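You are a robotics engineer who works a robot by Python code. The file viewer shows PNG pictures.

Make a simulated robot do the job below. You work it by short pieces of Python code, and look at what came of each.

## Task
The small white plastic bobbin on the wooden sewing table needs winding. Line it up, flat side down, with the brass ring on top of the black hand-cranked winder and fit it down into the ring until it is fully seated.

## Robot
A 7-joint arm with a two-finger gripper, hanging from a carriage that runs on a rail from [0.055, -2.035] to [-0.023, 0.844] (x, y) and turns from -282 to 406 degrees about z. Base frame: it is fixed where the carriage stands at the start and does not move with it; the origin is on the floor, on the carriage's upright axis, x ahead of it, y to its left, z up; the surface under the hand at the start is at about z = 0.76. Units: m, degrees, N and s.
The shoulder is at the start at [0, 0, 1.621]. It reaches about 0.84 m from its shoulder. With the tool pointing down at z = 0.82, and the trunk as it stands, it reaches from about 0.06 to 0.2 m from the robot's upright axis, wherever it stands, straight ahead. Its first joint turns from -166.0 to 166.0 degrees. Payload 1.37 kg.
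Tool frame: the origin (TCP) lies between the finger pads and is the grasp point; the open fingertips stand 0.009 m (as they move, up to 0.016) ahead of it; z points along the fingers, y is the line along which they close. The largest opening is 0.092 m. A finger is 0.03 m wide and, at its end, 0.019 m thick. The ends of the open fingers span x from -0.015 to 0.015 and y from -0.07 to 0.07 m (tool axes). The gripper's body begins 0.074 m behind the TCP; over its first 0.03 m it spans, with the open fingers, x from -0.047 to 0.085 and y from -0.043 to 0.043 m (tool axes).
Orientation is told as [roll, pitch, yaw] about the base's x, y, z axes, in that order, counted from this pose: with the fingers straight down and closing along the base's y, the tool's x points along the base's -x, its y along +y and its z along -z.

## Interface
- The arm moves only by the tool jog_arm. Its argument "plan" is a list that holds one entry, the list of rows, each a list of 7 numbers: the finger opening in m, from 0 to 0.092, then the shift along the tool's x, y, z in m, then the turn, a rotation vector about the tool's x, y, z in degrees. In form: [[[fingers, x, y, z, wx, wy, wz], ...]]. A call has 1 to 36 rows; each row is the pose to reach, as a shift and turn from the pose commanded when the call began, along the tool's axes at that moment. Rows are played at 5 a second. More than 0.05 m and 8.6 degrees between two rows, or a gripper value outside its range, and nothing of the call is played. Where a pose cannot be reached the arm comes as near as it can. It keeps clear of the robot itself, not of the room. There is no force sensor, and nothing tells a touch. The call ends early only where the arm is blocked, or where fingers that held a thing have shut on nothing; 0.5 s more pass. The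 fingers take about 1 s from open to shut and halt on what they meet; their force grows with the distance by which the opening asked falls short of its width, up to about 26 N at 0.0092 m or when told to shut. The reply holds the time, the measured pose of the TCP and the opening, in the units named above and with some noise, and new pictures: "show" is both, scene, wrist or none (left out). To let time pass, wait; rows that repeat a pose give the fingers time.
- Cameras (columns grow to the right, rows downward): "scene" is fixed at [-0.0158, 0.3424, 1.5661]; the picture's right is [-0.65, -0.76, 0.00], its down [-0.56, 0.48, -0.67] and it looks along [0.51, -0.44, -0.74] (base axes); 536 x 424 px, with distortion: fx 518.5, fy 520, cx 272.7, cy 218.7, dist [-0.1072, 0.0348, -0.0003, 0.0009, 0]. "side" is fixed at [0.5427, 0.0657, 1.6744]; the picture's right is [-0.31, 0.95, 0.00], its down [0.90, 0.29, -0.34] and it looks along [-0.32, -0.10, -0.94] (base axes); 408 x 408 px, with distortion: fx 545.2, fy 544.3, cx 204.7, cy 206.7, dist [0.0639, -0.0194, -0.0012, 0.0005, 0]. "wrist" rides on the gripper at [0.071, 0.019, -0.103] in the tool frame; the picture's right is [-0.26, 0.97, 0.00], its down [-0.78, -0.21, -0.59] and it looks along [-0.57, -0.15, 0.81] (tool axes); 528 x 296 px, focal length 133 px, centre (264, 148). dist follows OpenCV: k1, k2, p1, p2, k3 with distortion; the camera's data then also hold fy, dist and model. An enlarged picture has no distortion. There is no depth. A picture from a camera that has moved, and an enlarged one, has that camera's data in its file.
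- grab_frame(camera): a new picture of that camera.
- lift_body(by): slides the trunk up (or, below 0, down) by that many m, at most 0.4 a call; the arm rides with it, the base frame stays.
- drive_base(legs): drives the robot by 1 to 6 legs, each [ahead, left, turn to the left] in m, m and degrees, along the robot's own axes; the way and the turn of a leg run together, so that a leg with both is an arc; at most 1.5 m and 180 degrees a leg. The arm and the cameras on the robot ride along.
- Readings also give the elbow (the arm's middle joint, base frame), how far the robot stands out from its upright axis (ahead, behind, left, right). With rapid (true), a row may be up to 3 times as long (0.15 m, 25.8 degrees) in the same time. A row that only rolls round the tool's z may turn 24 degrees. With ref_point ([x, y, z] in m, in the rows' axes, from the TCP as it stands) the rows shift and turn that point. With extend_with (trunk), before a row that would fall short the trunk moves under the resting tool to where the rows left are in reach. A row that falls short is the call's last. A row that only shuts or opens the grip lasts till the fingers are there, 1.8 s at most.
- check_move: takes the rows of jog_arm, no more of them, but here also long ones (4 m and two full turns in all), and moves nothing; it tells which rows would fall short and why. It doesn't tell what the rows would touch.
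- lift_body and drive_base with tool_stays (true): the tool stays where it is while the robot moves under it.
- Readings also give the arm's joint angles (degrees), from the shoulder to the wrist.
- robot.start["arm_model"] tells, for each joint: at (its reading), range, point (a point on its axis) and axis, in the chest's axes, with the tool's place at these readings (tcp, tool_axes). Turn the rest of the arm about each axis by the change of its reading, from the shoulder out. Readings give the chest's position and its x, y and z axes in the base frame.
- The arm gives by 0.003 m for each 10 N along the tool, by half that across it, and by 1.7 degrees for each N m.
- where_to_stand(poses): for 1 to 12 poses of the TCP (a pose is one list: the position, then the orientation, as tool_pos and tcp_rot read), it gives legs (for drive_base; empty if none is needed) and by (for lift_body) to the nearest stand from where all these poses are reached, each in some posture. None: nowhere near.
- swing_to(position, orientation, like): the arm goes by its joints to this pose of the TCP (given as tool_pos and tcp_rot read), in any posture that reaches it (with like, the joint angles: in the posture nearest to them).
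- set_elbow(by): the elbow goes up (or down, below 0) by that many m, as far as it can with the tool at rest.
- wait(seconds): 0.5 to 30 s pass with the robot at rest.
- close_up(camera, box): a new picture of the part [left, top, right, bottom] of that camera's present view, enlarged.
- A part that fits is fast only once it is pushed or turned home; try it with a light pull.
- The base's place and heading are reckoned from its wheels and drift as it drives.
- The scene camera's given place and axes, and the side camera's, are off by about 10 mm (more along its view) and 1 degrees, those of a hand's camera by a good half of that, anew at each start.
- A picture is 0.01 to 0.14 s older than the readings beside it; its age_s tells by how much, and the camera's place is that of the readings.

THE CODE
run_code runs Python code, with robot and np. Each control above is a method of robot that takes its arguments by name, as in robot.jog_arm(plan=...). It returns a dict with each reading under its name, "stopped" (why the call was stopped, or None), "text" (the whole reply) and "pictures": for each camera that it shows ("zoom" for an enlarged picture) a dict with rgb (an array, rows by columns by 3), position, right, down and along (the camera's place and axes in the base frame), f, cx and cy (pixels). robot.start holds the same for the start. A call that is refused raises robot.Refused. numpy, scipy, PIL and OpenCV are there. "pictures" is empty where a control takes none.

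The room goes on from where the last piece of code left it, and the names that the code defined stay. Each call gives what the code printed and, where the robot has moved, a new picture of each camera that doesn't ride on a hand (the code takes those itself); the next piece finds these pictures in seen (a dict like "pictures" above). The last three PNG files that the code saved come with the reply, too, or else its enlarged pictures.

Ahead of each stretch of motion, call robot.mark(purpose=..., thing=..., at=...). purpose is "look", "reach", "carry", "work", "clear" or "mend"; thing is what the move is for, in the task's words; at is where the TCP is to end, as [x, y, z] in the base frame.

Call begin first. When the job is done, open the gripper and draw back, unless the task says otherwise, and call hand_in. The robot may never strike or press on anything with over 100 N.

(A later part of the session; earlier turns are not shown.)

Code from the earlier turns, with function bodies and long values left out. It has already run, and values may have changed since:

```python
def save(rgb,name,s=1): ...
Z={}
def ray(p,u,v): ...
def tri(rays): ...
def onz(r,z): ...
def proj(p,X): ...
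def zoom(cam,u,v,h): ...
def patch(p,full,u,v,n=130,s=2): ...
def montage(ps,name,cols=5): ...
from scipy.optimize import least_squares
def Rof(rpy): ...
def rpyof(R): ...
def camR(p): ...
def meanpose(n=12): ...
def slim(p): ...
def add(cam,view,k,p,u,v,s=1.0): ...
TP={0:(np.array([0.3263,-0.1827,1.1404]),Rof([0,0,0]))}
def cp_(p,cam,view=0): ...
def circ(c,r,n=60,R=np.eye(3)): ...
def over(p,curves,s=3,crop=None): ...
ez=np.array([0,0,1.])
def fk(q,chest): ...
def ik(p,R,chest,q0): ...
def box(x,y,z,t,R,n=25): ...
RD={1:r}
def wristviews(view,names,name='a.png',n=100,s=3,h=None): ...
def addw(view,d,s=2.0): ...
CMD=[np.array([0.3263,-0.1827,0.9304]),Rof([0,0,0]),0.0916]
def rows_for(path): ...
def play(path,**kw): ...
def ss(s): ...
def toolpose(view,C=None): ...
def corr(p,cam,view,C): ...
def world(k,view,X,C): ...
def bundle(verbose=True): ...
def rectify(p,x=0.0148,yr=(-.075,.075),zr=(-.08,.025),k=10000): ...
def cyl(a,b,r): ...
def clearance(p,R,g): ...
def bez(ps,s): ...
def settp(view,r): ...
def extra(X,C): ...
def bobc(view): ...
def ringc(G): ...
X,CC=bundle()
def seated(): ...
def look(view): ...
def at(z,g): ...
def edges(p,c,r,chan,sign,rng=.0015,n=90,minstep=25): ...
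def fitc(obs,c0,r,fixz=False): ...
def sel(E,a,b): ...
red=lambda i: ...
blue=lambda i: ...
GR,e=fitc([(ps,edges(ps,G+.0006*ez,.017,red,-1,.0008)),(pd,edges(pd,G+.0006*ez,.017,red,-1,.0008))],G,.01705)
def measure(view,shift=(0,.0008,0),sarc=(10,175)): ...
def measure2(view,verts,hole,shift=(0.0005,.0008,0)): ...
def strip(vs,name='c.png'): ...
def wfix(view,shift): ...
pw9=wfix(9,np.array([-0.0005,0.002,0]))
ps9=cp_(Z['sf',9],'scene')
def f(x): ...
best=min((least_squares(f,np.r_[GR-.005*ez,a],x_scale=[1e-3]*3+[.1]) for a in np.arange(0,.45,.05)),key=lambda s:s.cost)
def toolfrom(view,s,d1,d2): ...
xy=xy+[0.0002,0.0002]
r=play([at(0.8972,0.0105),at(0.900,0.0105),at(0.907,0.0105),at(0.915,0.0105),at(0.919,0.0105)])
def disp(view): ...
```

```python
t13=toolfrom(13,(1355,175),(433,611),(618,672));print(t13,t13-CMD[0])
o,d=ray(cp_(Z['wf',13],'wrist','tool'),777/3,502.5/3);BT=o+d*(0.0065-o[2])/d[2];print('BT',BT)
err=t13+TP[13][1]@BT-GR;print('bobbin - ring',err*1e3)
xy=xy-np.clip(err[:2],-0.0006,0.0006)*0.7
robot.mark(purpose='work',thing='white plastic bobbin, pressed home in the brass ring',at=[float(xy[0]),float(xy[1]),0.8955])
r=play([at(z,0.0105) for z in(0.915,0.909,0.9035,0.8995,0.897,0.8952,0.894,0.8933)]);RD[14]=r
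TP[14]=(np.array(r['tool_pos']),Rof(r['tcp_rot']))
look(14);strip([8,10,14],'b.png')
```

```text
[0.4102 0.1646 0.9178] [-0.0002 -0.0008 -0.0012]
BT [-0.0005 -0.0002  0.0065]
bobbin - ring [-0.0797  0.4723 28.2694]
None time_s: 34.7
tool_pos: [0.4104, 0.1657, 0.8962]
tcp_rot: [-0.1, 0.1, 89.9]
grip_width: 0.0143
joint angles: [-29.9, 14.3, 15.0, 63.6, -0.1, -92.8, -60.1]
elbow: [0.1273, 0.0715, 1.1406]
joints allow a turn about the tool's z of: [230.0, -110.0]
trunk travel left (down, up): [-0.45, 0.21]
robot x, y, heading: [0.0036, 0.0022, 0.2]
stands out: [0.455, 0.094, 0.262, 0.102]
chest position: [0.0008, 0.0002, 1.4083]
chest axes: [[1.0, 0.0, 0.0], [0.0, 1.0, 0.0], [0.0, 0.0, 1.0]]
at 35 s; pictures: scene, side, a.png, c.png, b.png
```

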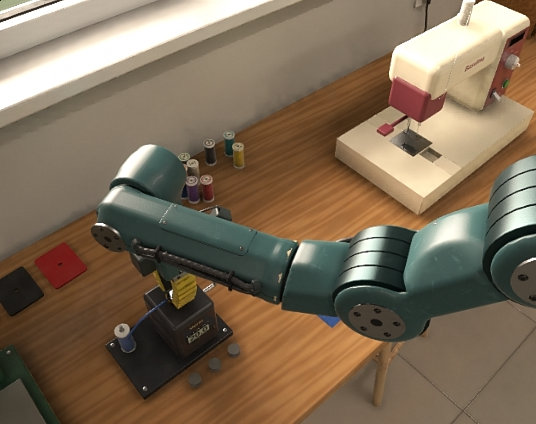

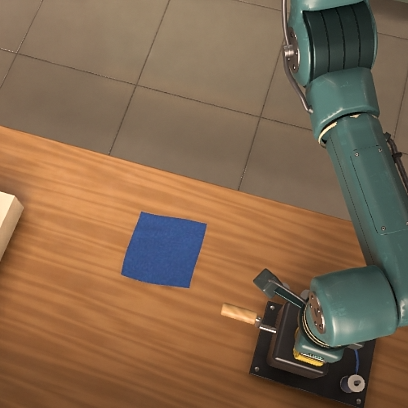

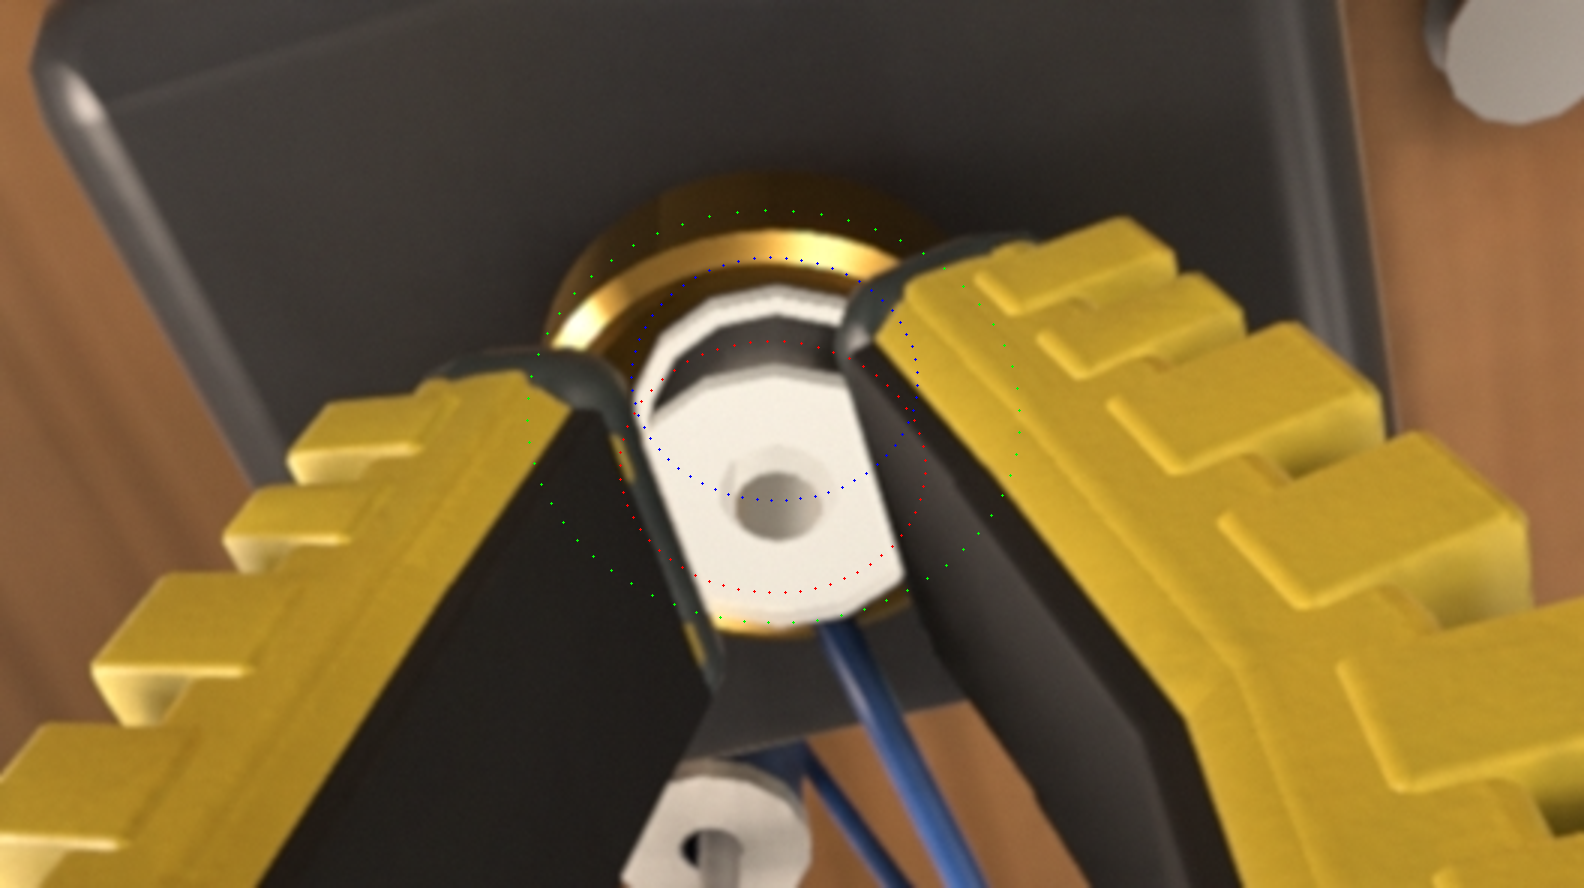

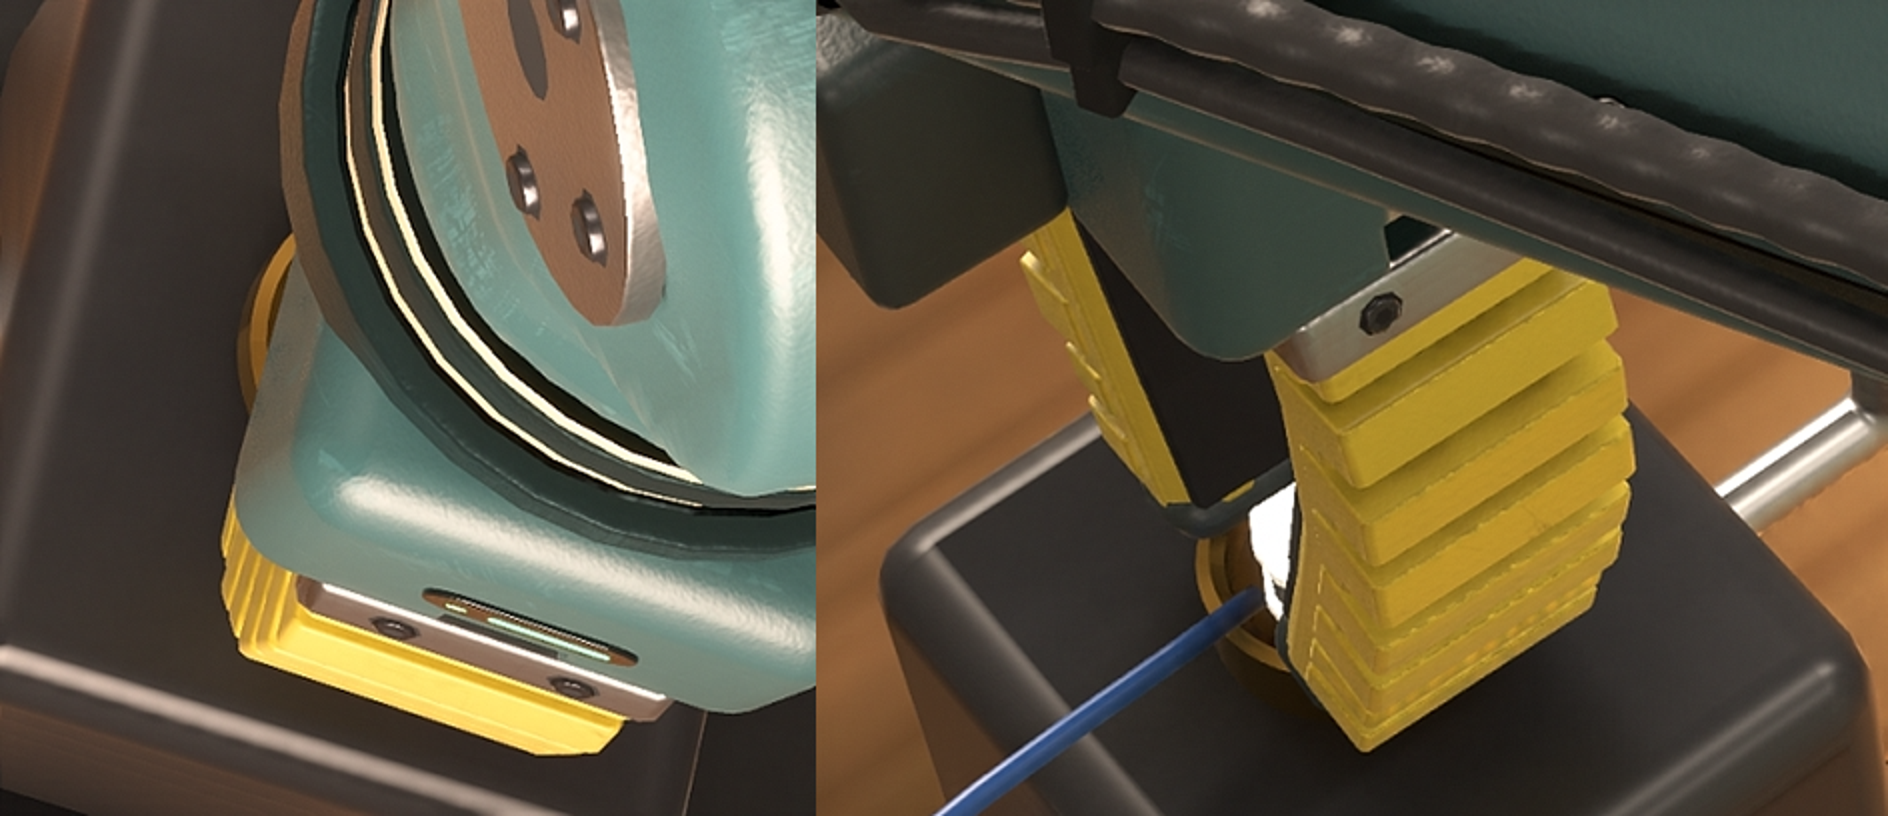

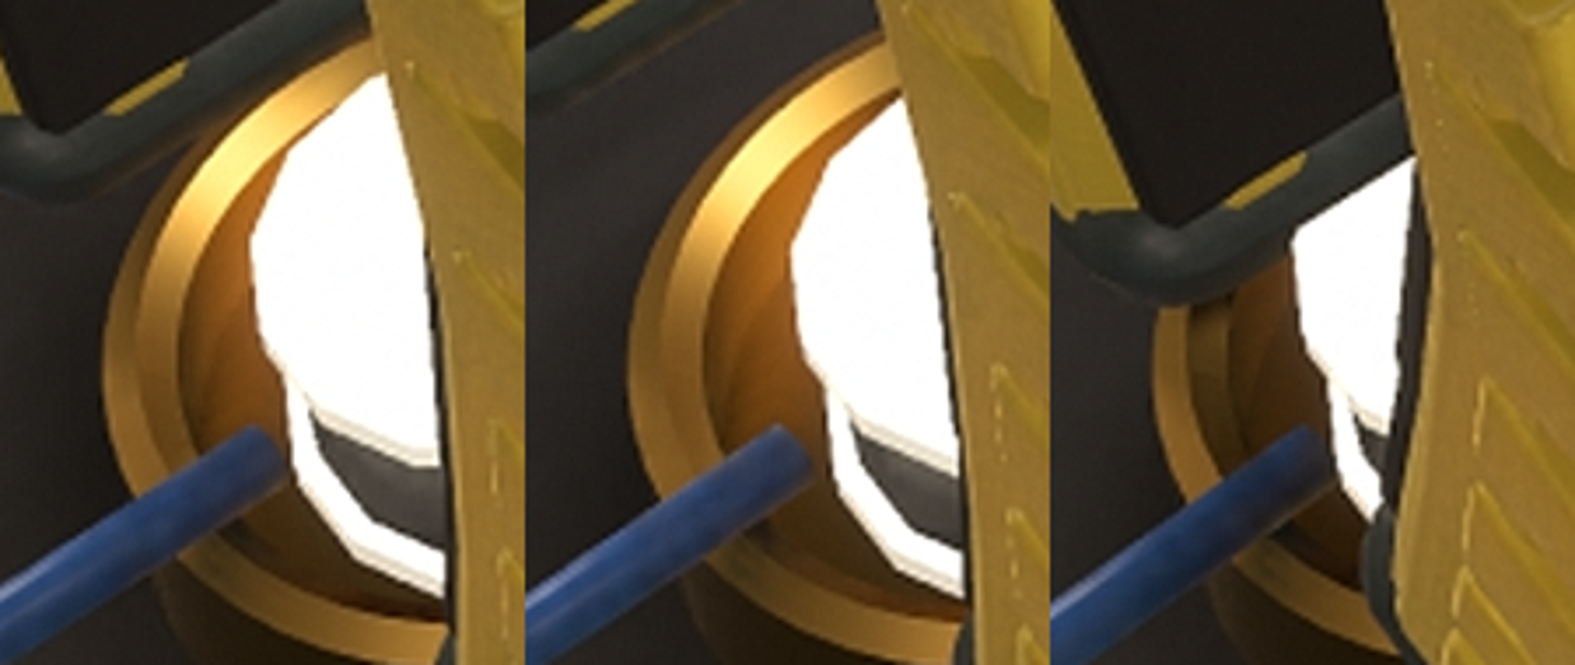

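```python
t14=toolfrom(14,(1385,317),(394,630),(574,690));print(t14)
robot.mark(purpose='work',thing='white plastic bobbin, light pull to check the fit',at=[float(xy[0]),float(xy[1]),0.8973])
r=play([at(0.895,0.0105),at(0.8962,0.014),at(0.8973,0.014)]);RD[15]=r;settp(15,r)
look(15);strip([12,14,15],'b.png')
```

```text
[0.4099 0.1648 0.8956]
None time_s: 35.9
tool_pos: [0.4105, 0.1643, 0.8965]
tcp_rot: [-0.1, 0.1, 90.0]
grip_width: 0.0155
joint angles: [-29.7, 14.4, 15.1, 63.6, 0.0, -93.0, -60.2]
elbow: [0.1277, 0.0736, 1.1371]
joints allow a turn about the tool's z of: [230.0, -110.0]
trunk travel left (down, up): [-0.45, 0.21]
robot x, y, heading: [0.0036, 0.0022, 0.2]
stands out: [0.456, 0.094, 0.261, 0.102]
chest position: [0.0008, 0.0002, 1.4083]
chest axes: [[1.0, 0.0, 0.0], [0.0, 1.0, 0.0], [0.0, 0.0, 1.0]]
at 36 s; pictures: scene, side, a.png, c.png, b.png
```

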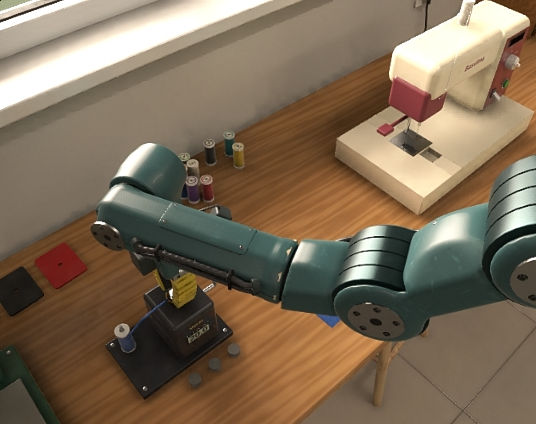

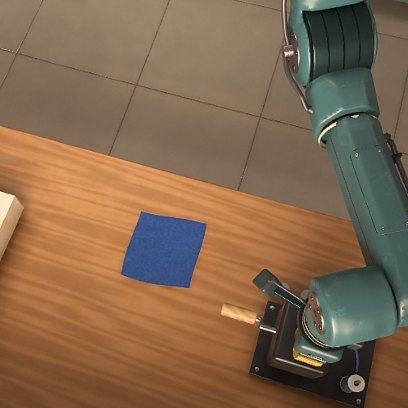

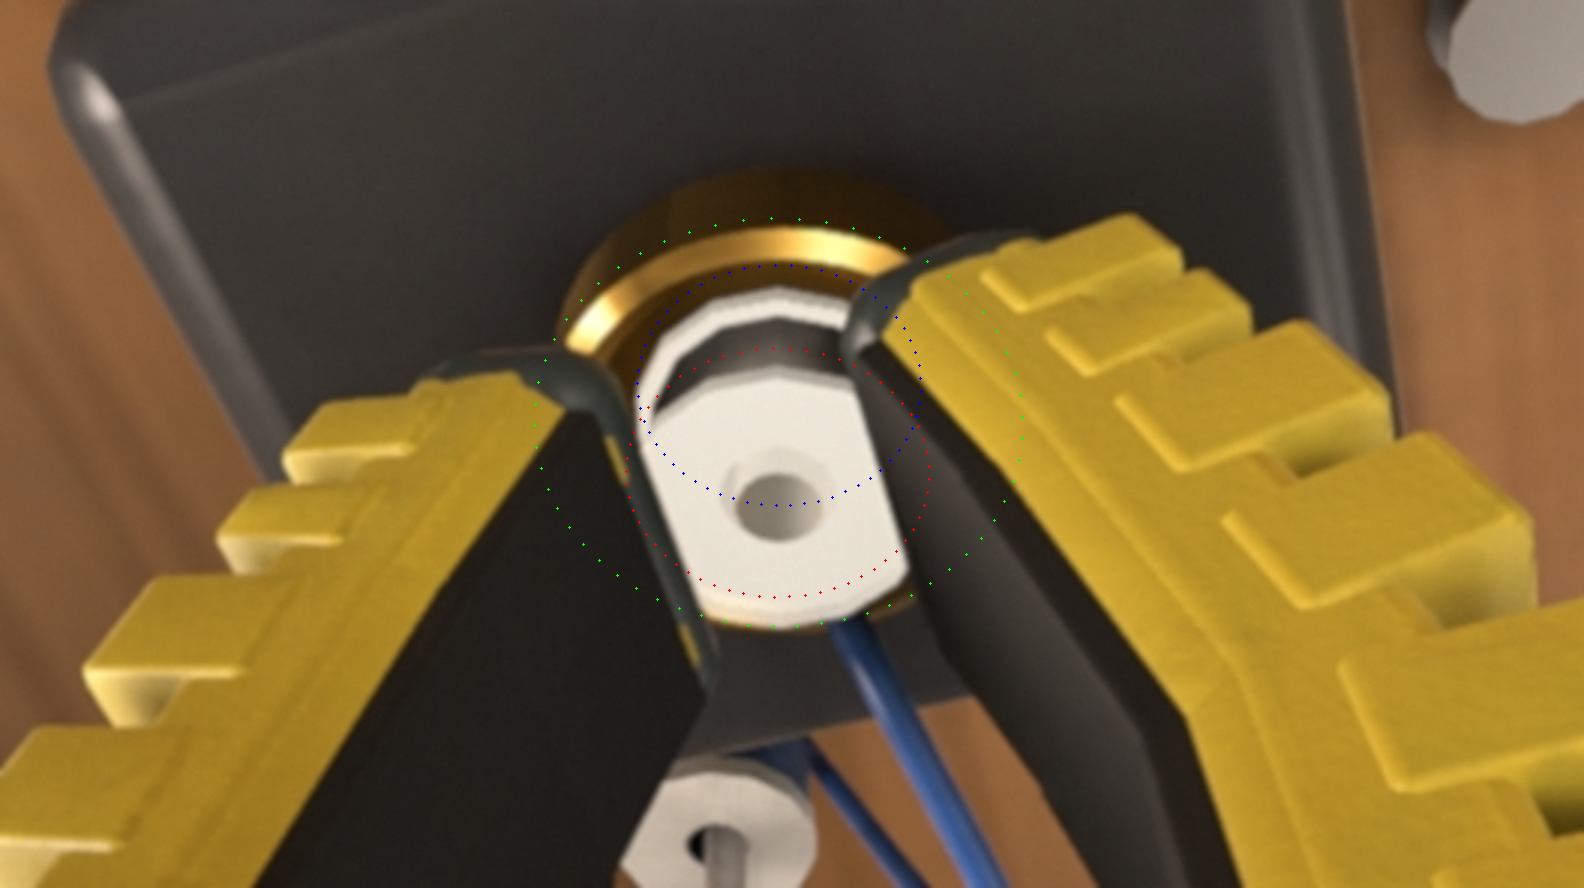

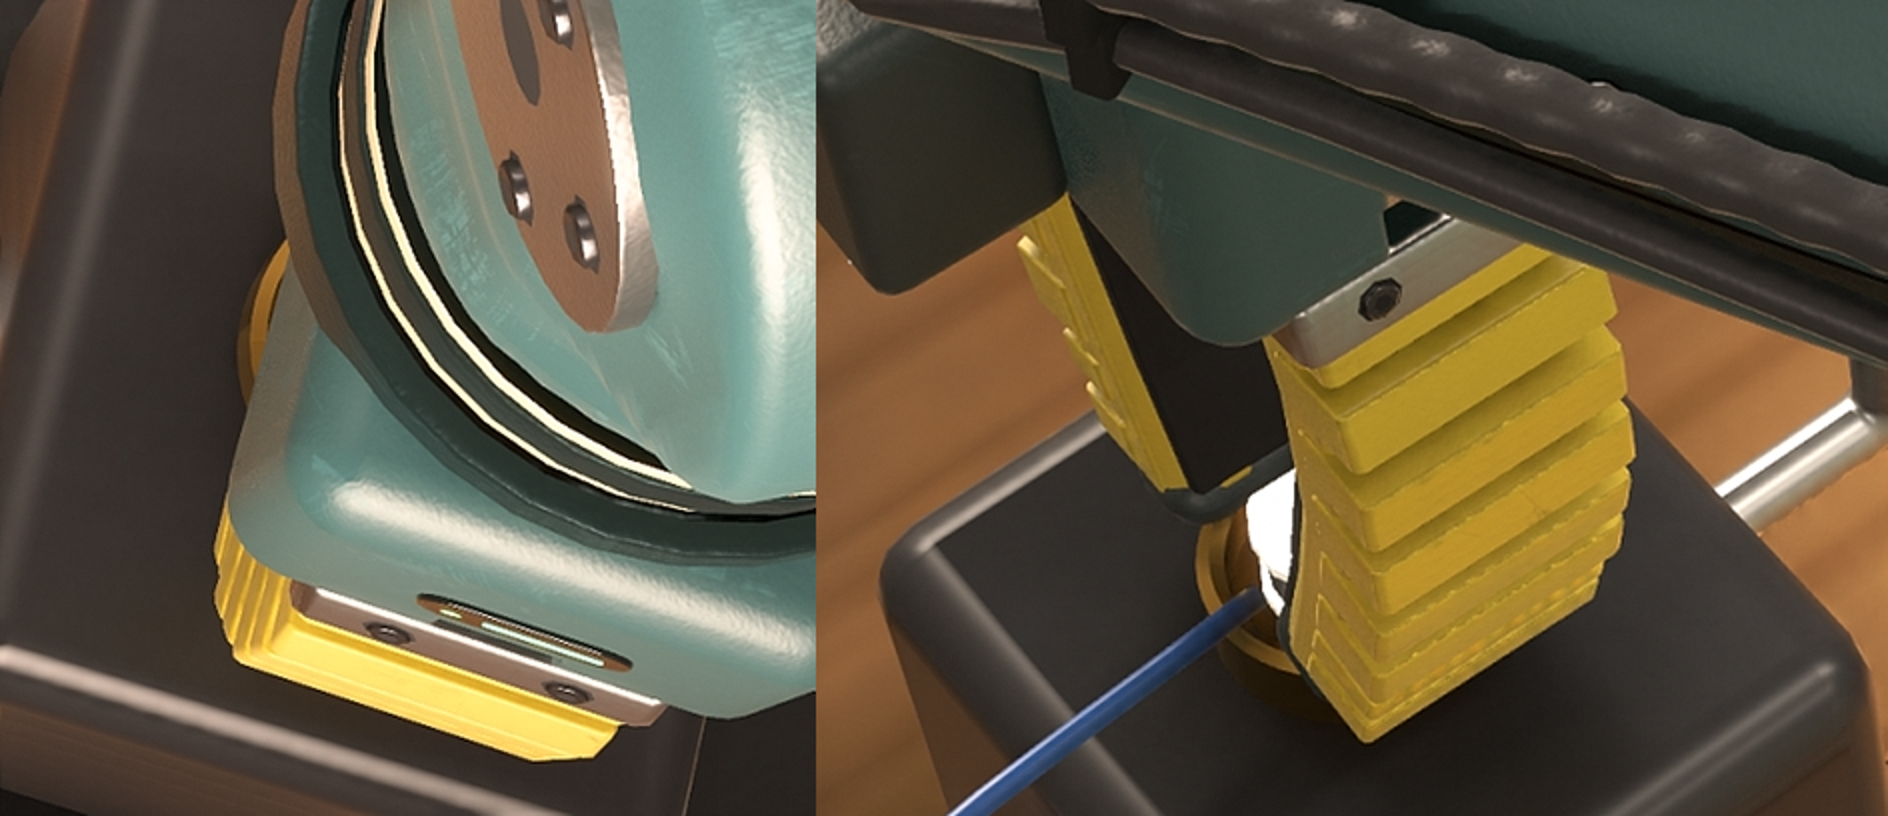

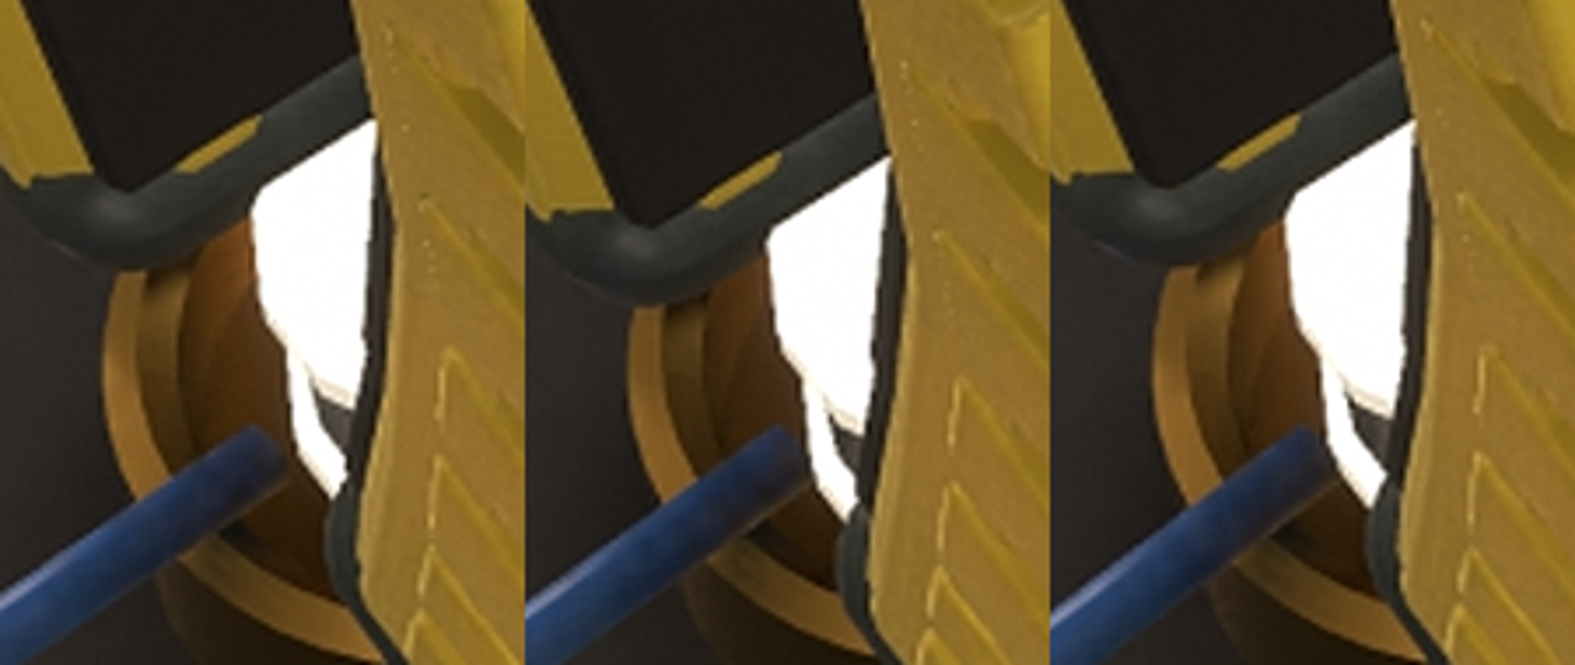

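```python
t15=toolfrom(15,(1383,303),(388,635),(567,694));print(t15,t15-t14,t15-CMD[0])
import glob
print(sorted(glob.glob('*scene*.png')))
```

```text
[0.4105 0.1643 0.8965] [ 0.0007 -0.0005  0.001 ] [ 0.0001 -0.0007 -0.0008]
[]
at 36 s; pictures: none, as the robot has not moved
```

```python
xy=xy+[0.0001,-0.0002]
robot.mark(purpose='work',thing='white plastic bobbin, lifted clear and pressed home in the brass ring',at=[float(xy[0]),float(xy[1]),0.8955])
r=play([at(z,0.0105) for z in(0.8973,0.901,0.909,0.916,0.919,0.916,0.909,0.9035,0.8995,0.897,0.8952,0.8938,0.8928)]);RD[16]=r
TP[16]=(np.array(r['tool_pos']),Rof(r['tcp_rot']))
look(16);strip([8,14,16],'b.png')
```

```text
None time_s: 38.9
tool_pos: [0.4117, 0.165, 0.8962]
tcp_rot: [-0.2, 0.0, 90.0]
grip_width: 0.0147
joint angles: [-29.7, 14.4, 15.1, 63.2, 0.0, -92.6, -60.3]
elbow: [0.126, 0.072, 1.1386]
joints allow a turn about the tool's z of: [230.0, -110.0]
trunk travel left (down, up): [-0.45, 0.21]
robot x, y, heading: [0.0036, 0.0022, 0.2]
stands out: [0.457, 0.094, 0.261, 0.101]
chest position: [0.0009, 0.0003, 1.4084]
chest axes: [[1.0, 0.0, 0.0001], [0.0, 1.0, 0.0001], [-0.0001, -0.0001, 1.0]]
at 39 s; pictures: scene, side, a.png, c.png, b.png
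```

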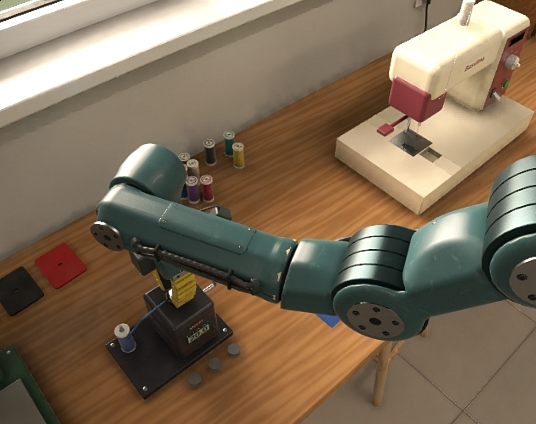

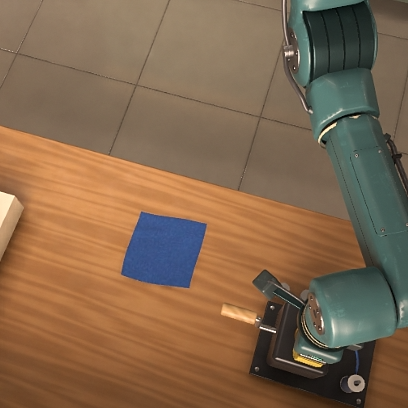

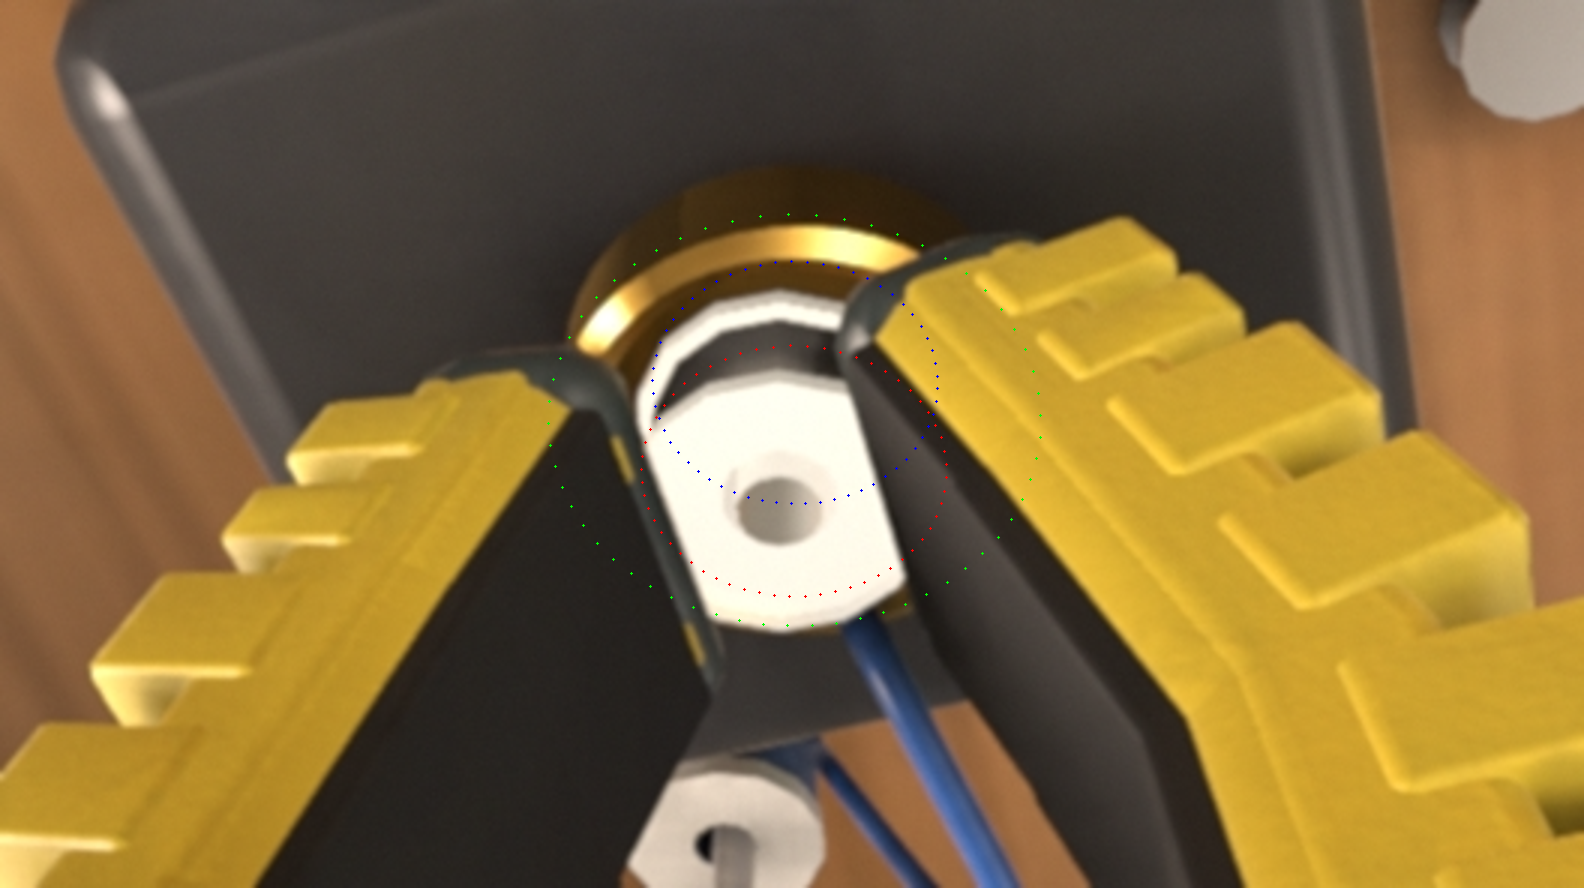

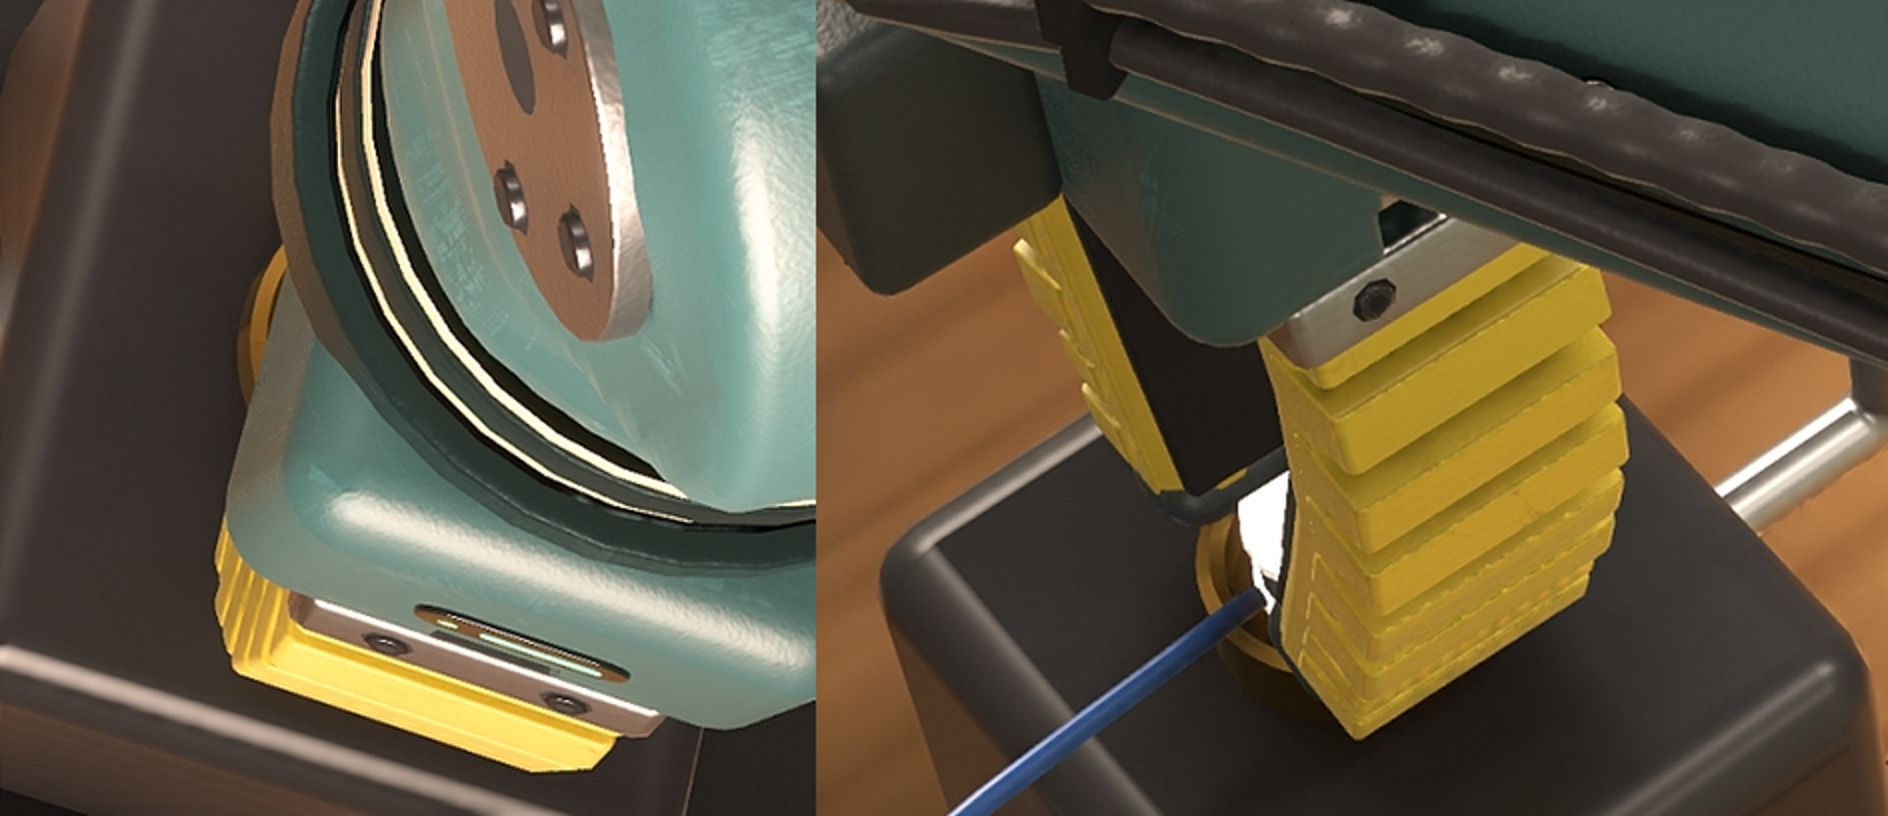

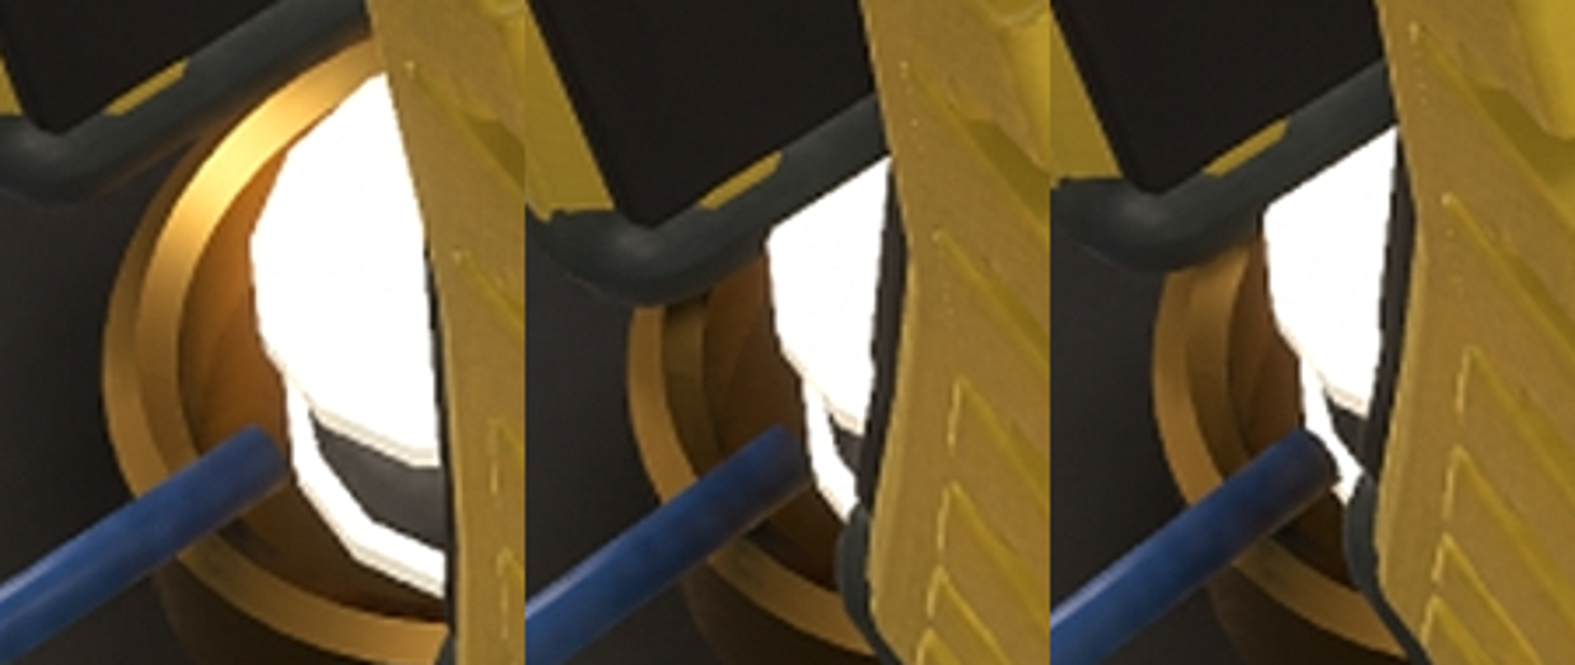

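```python
t16=toolfrom(16,(1378,303),(385,646),(566,706));print(t16,t16-CMD[0])
o,d=ray(cp_(Z['wf',16],'wrist','tool'),780/3,511/3);BT=o+d*(0.0062-o[2])/d[2];print('bobbin - ring',(t16+TP[16][1]@BT-GR)*1e3)
robot.mark(purpose='clear',thing='white plastic bobbin',at=[float(xy[0]),float(xy[1]),0.903])
r=play([at(0.8950,0.0105),at(0.8950,0.021),at(0.898,0.028),at(0.903,0.036)]);RD[17]=r;settp(17,r)
look(17);strip([8,16,17],'b.png')
pw=cp_(Z['wf',17],'wrist',17);psn=cp_(Z['sf',17],'scene')
save(np.hstack([over(pw,[],4,(160,40,360,240)),over(psn,[],4,(130,140,330,340))]),'c.png')
```

```text
[0.4117 0.1646 0.8957] [ 0.0011 -0.0003  0.0029]
bobbin - ring [1.2999 0.9259 6.5388]
None time_s: 40.4
tool_pos: [0.4116, 0.1647, 0.9026]
tcp_rot: [-0.2, 0.0, 90.0]
grip_width: 0.0374
joint angles: [-29.7, 13.8, 16.0, 64.4, 0.0, -94.0, -60.2]
elbow: [0.1277, 0.071, 1.1381]
joints allow a turn about the tool's z of: [230.0, -110.0]
trunk travel left (down, up): [-0.45, 0.21]
robot x, y, heading: [0.0036, 0.0022, 0.2]
stands out: [0.456, 0.094, 0.261, 0.102]
chest position: [0.0008, 0.0002, 1.4083]
chest axes: [[1.0, 0.0, 0.0], [0.0, 1.0, 0.0], [0.0, 0.0, 1.0]]
at 40 s; pictures: scene, side, a.png, b.png, c.png
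```

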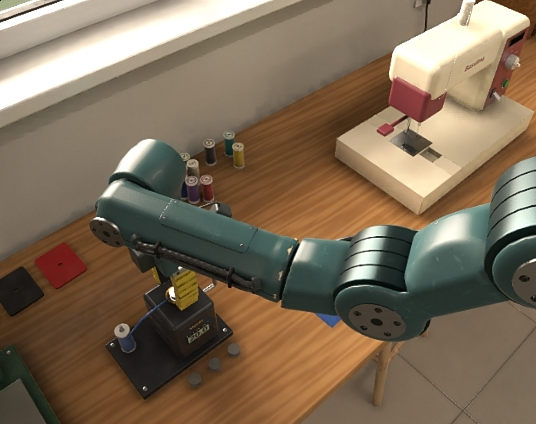

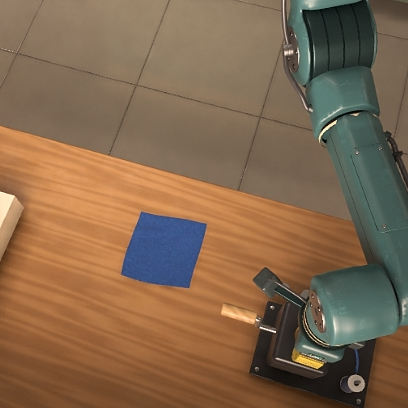

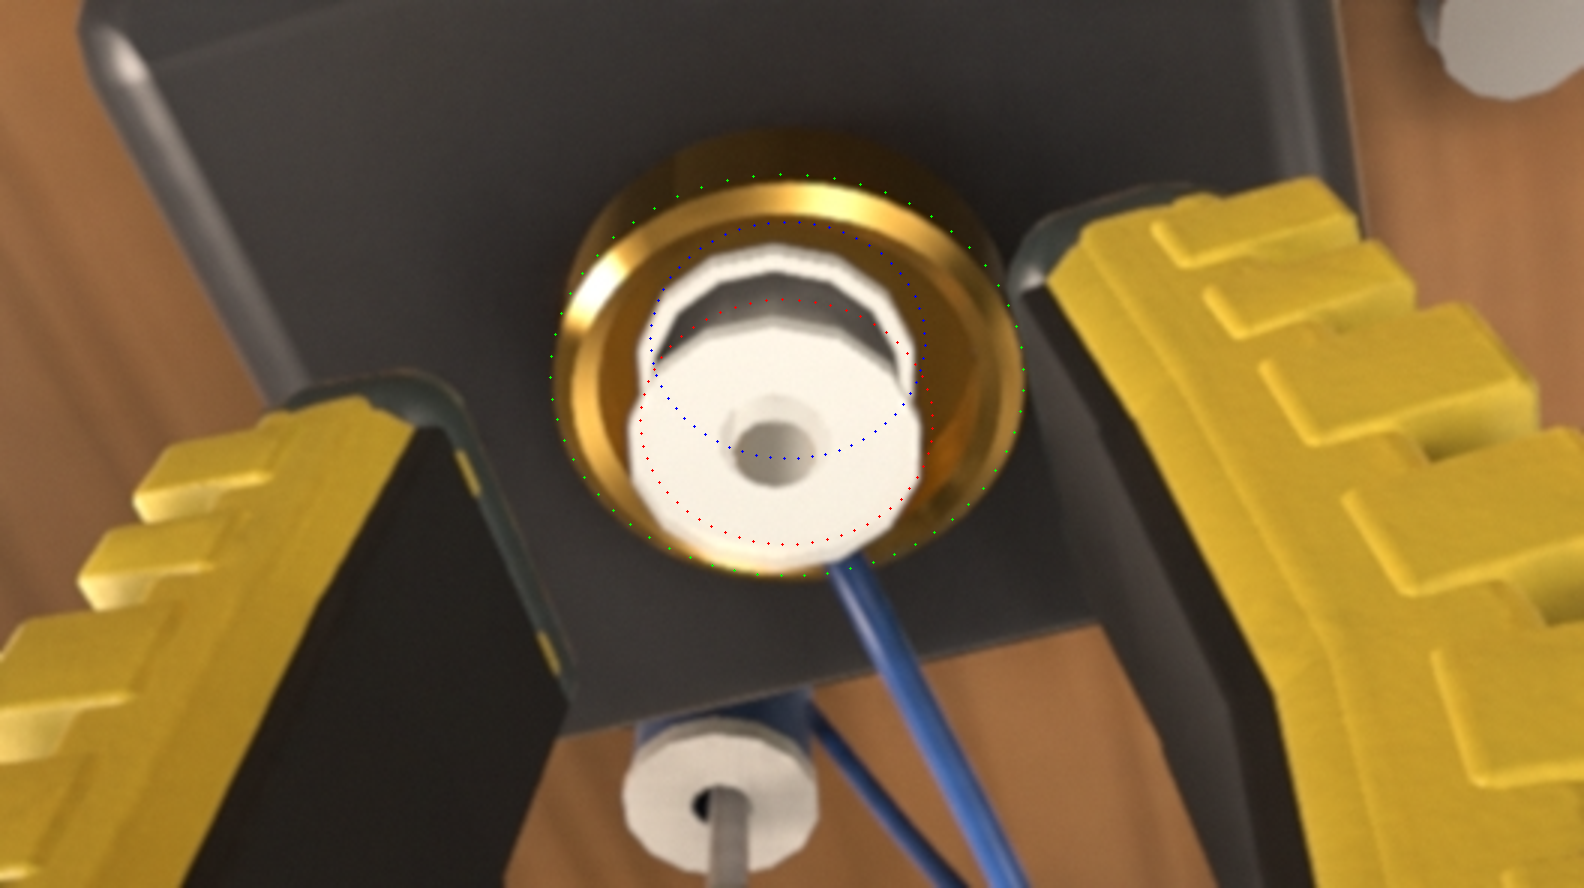

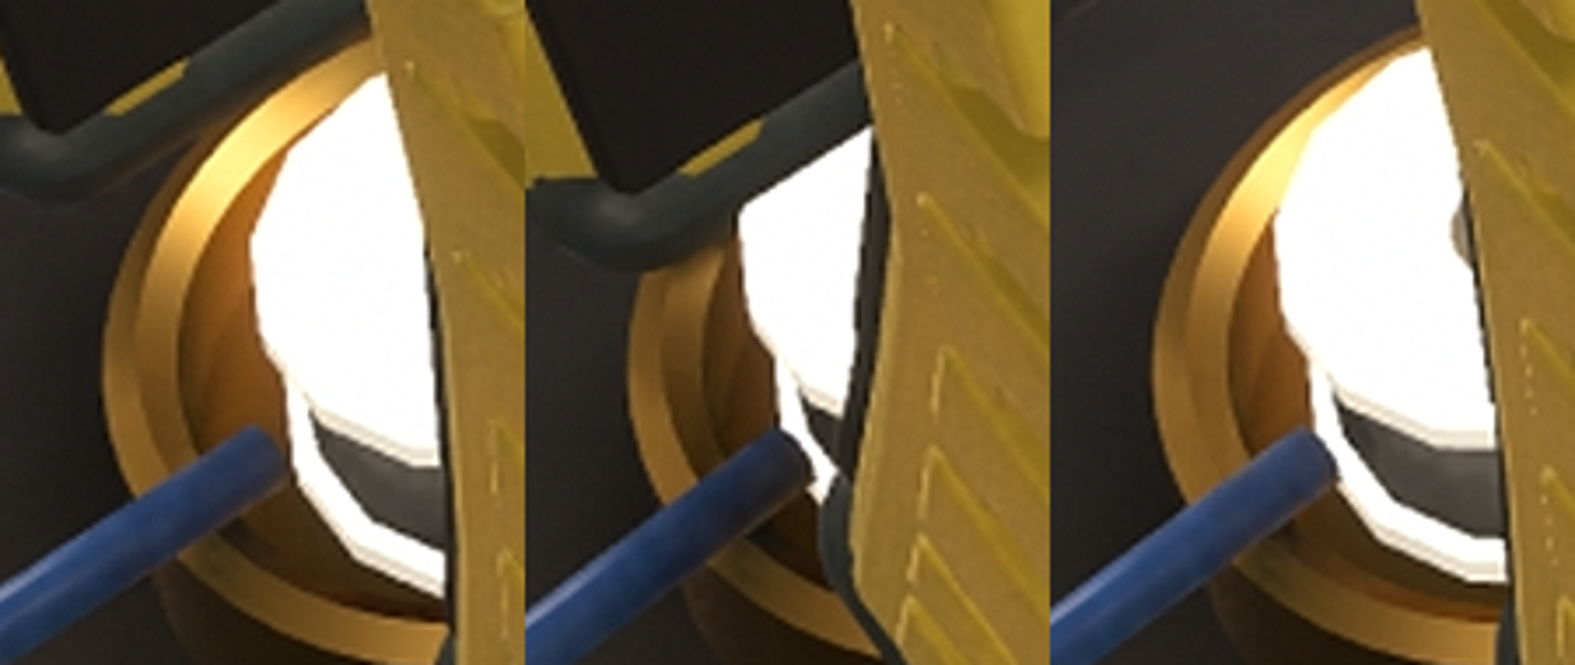

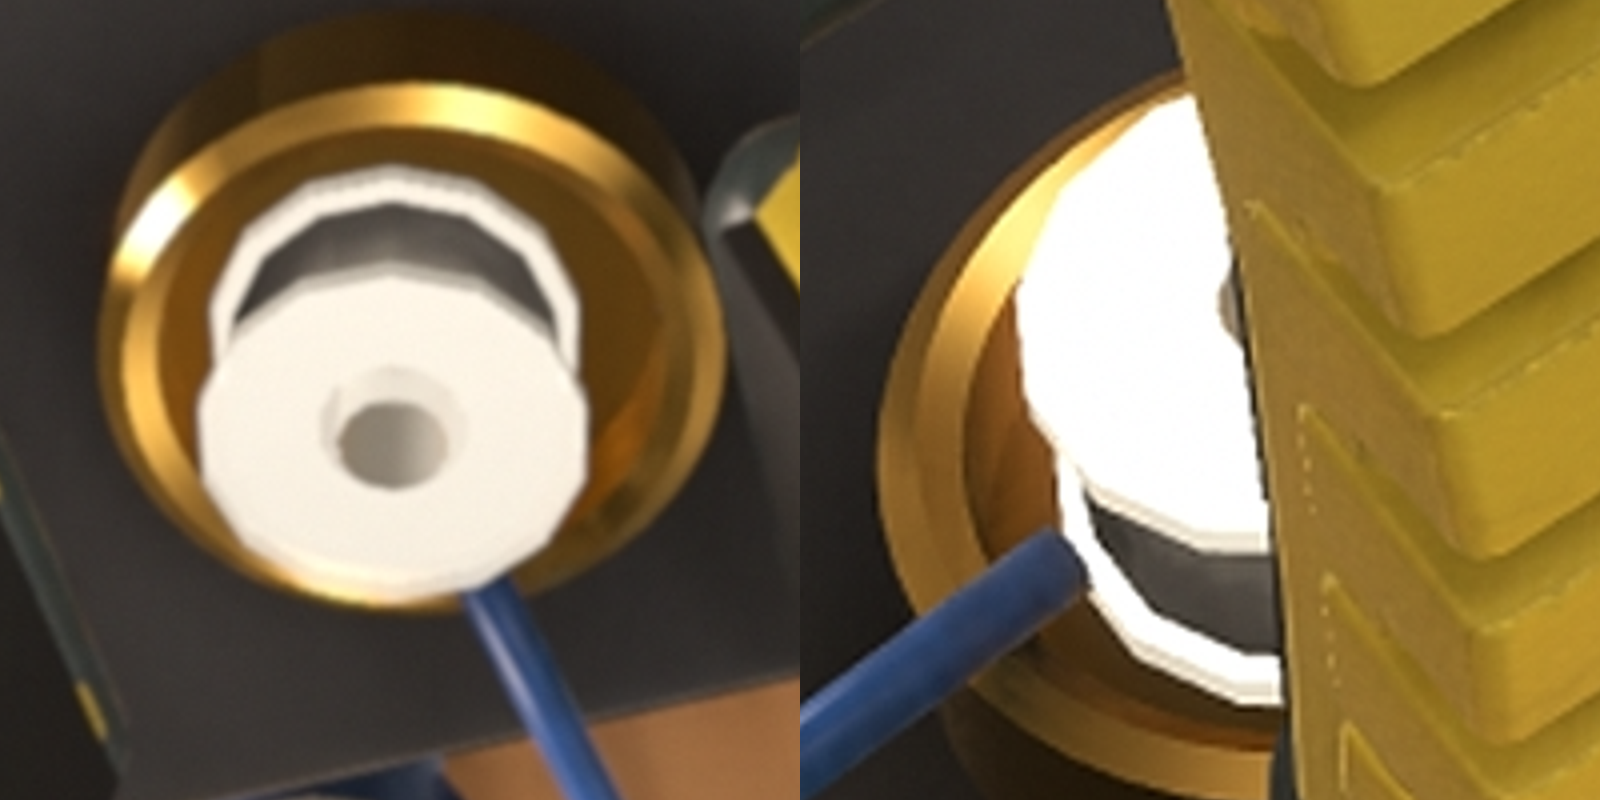

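```python
V=(np.array([(1140,117),(1060,190),(1017,294),(1027,402),(1096,490),(1201,540)])-[800,0])/4+[130,140]
B17=measure2(17,V,np.array([393,445])/4+[160,40],shift=(0,0.0005,0))
```

```text
bobbin top - rim (mm) [0.9453 0.4228 6.4604] [ 0.6 -0.6  1.9 -1.2 -0.9  1.3 -1.1  1.3 -0.3  0.4 -0.6 -0.6  0.5 -1.4]
at 40 s; pictures: a.png
```

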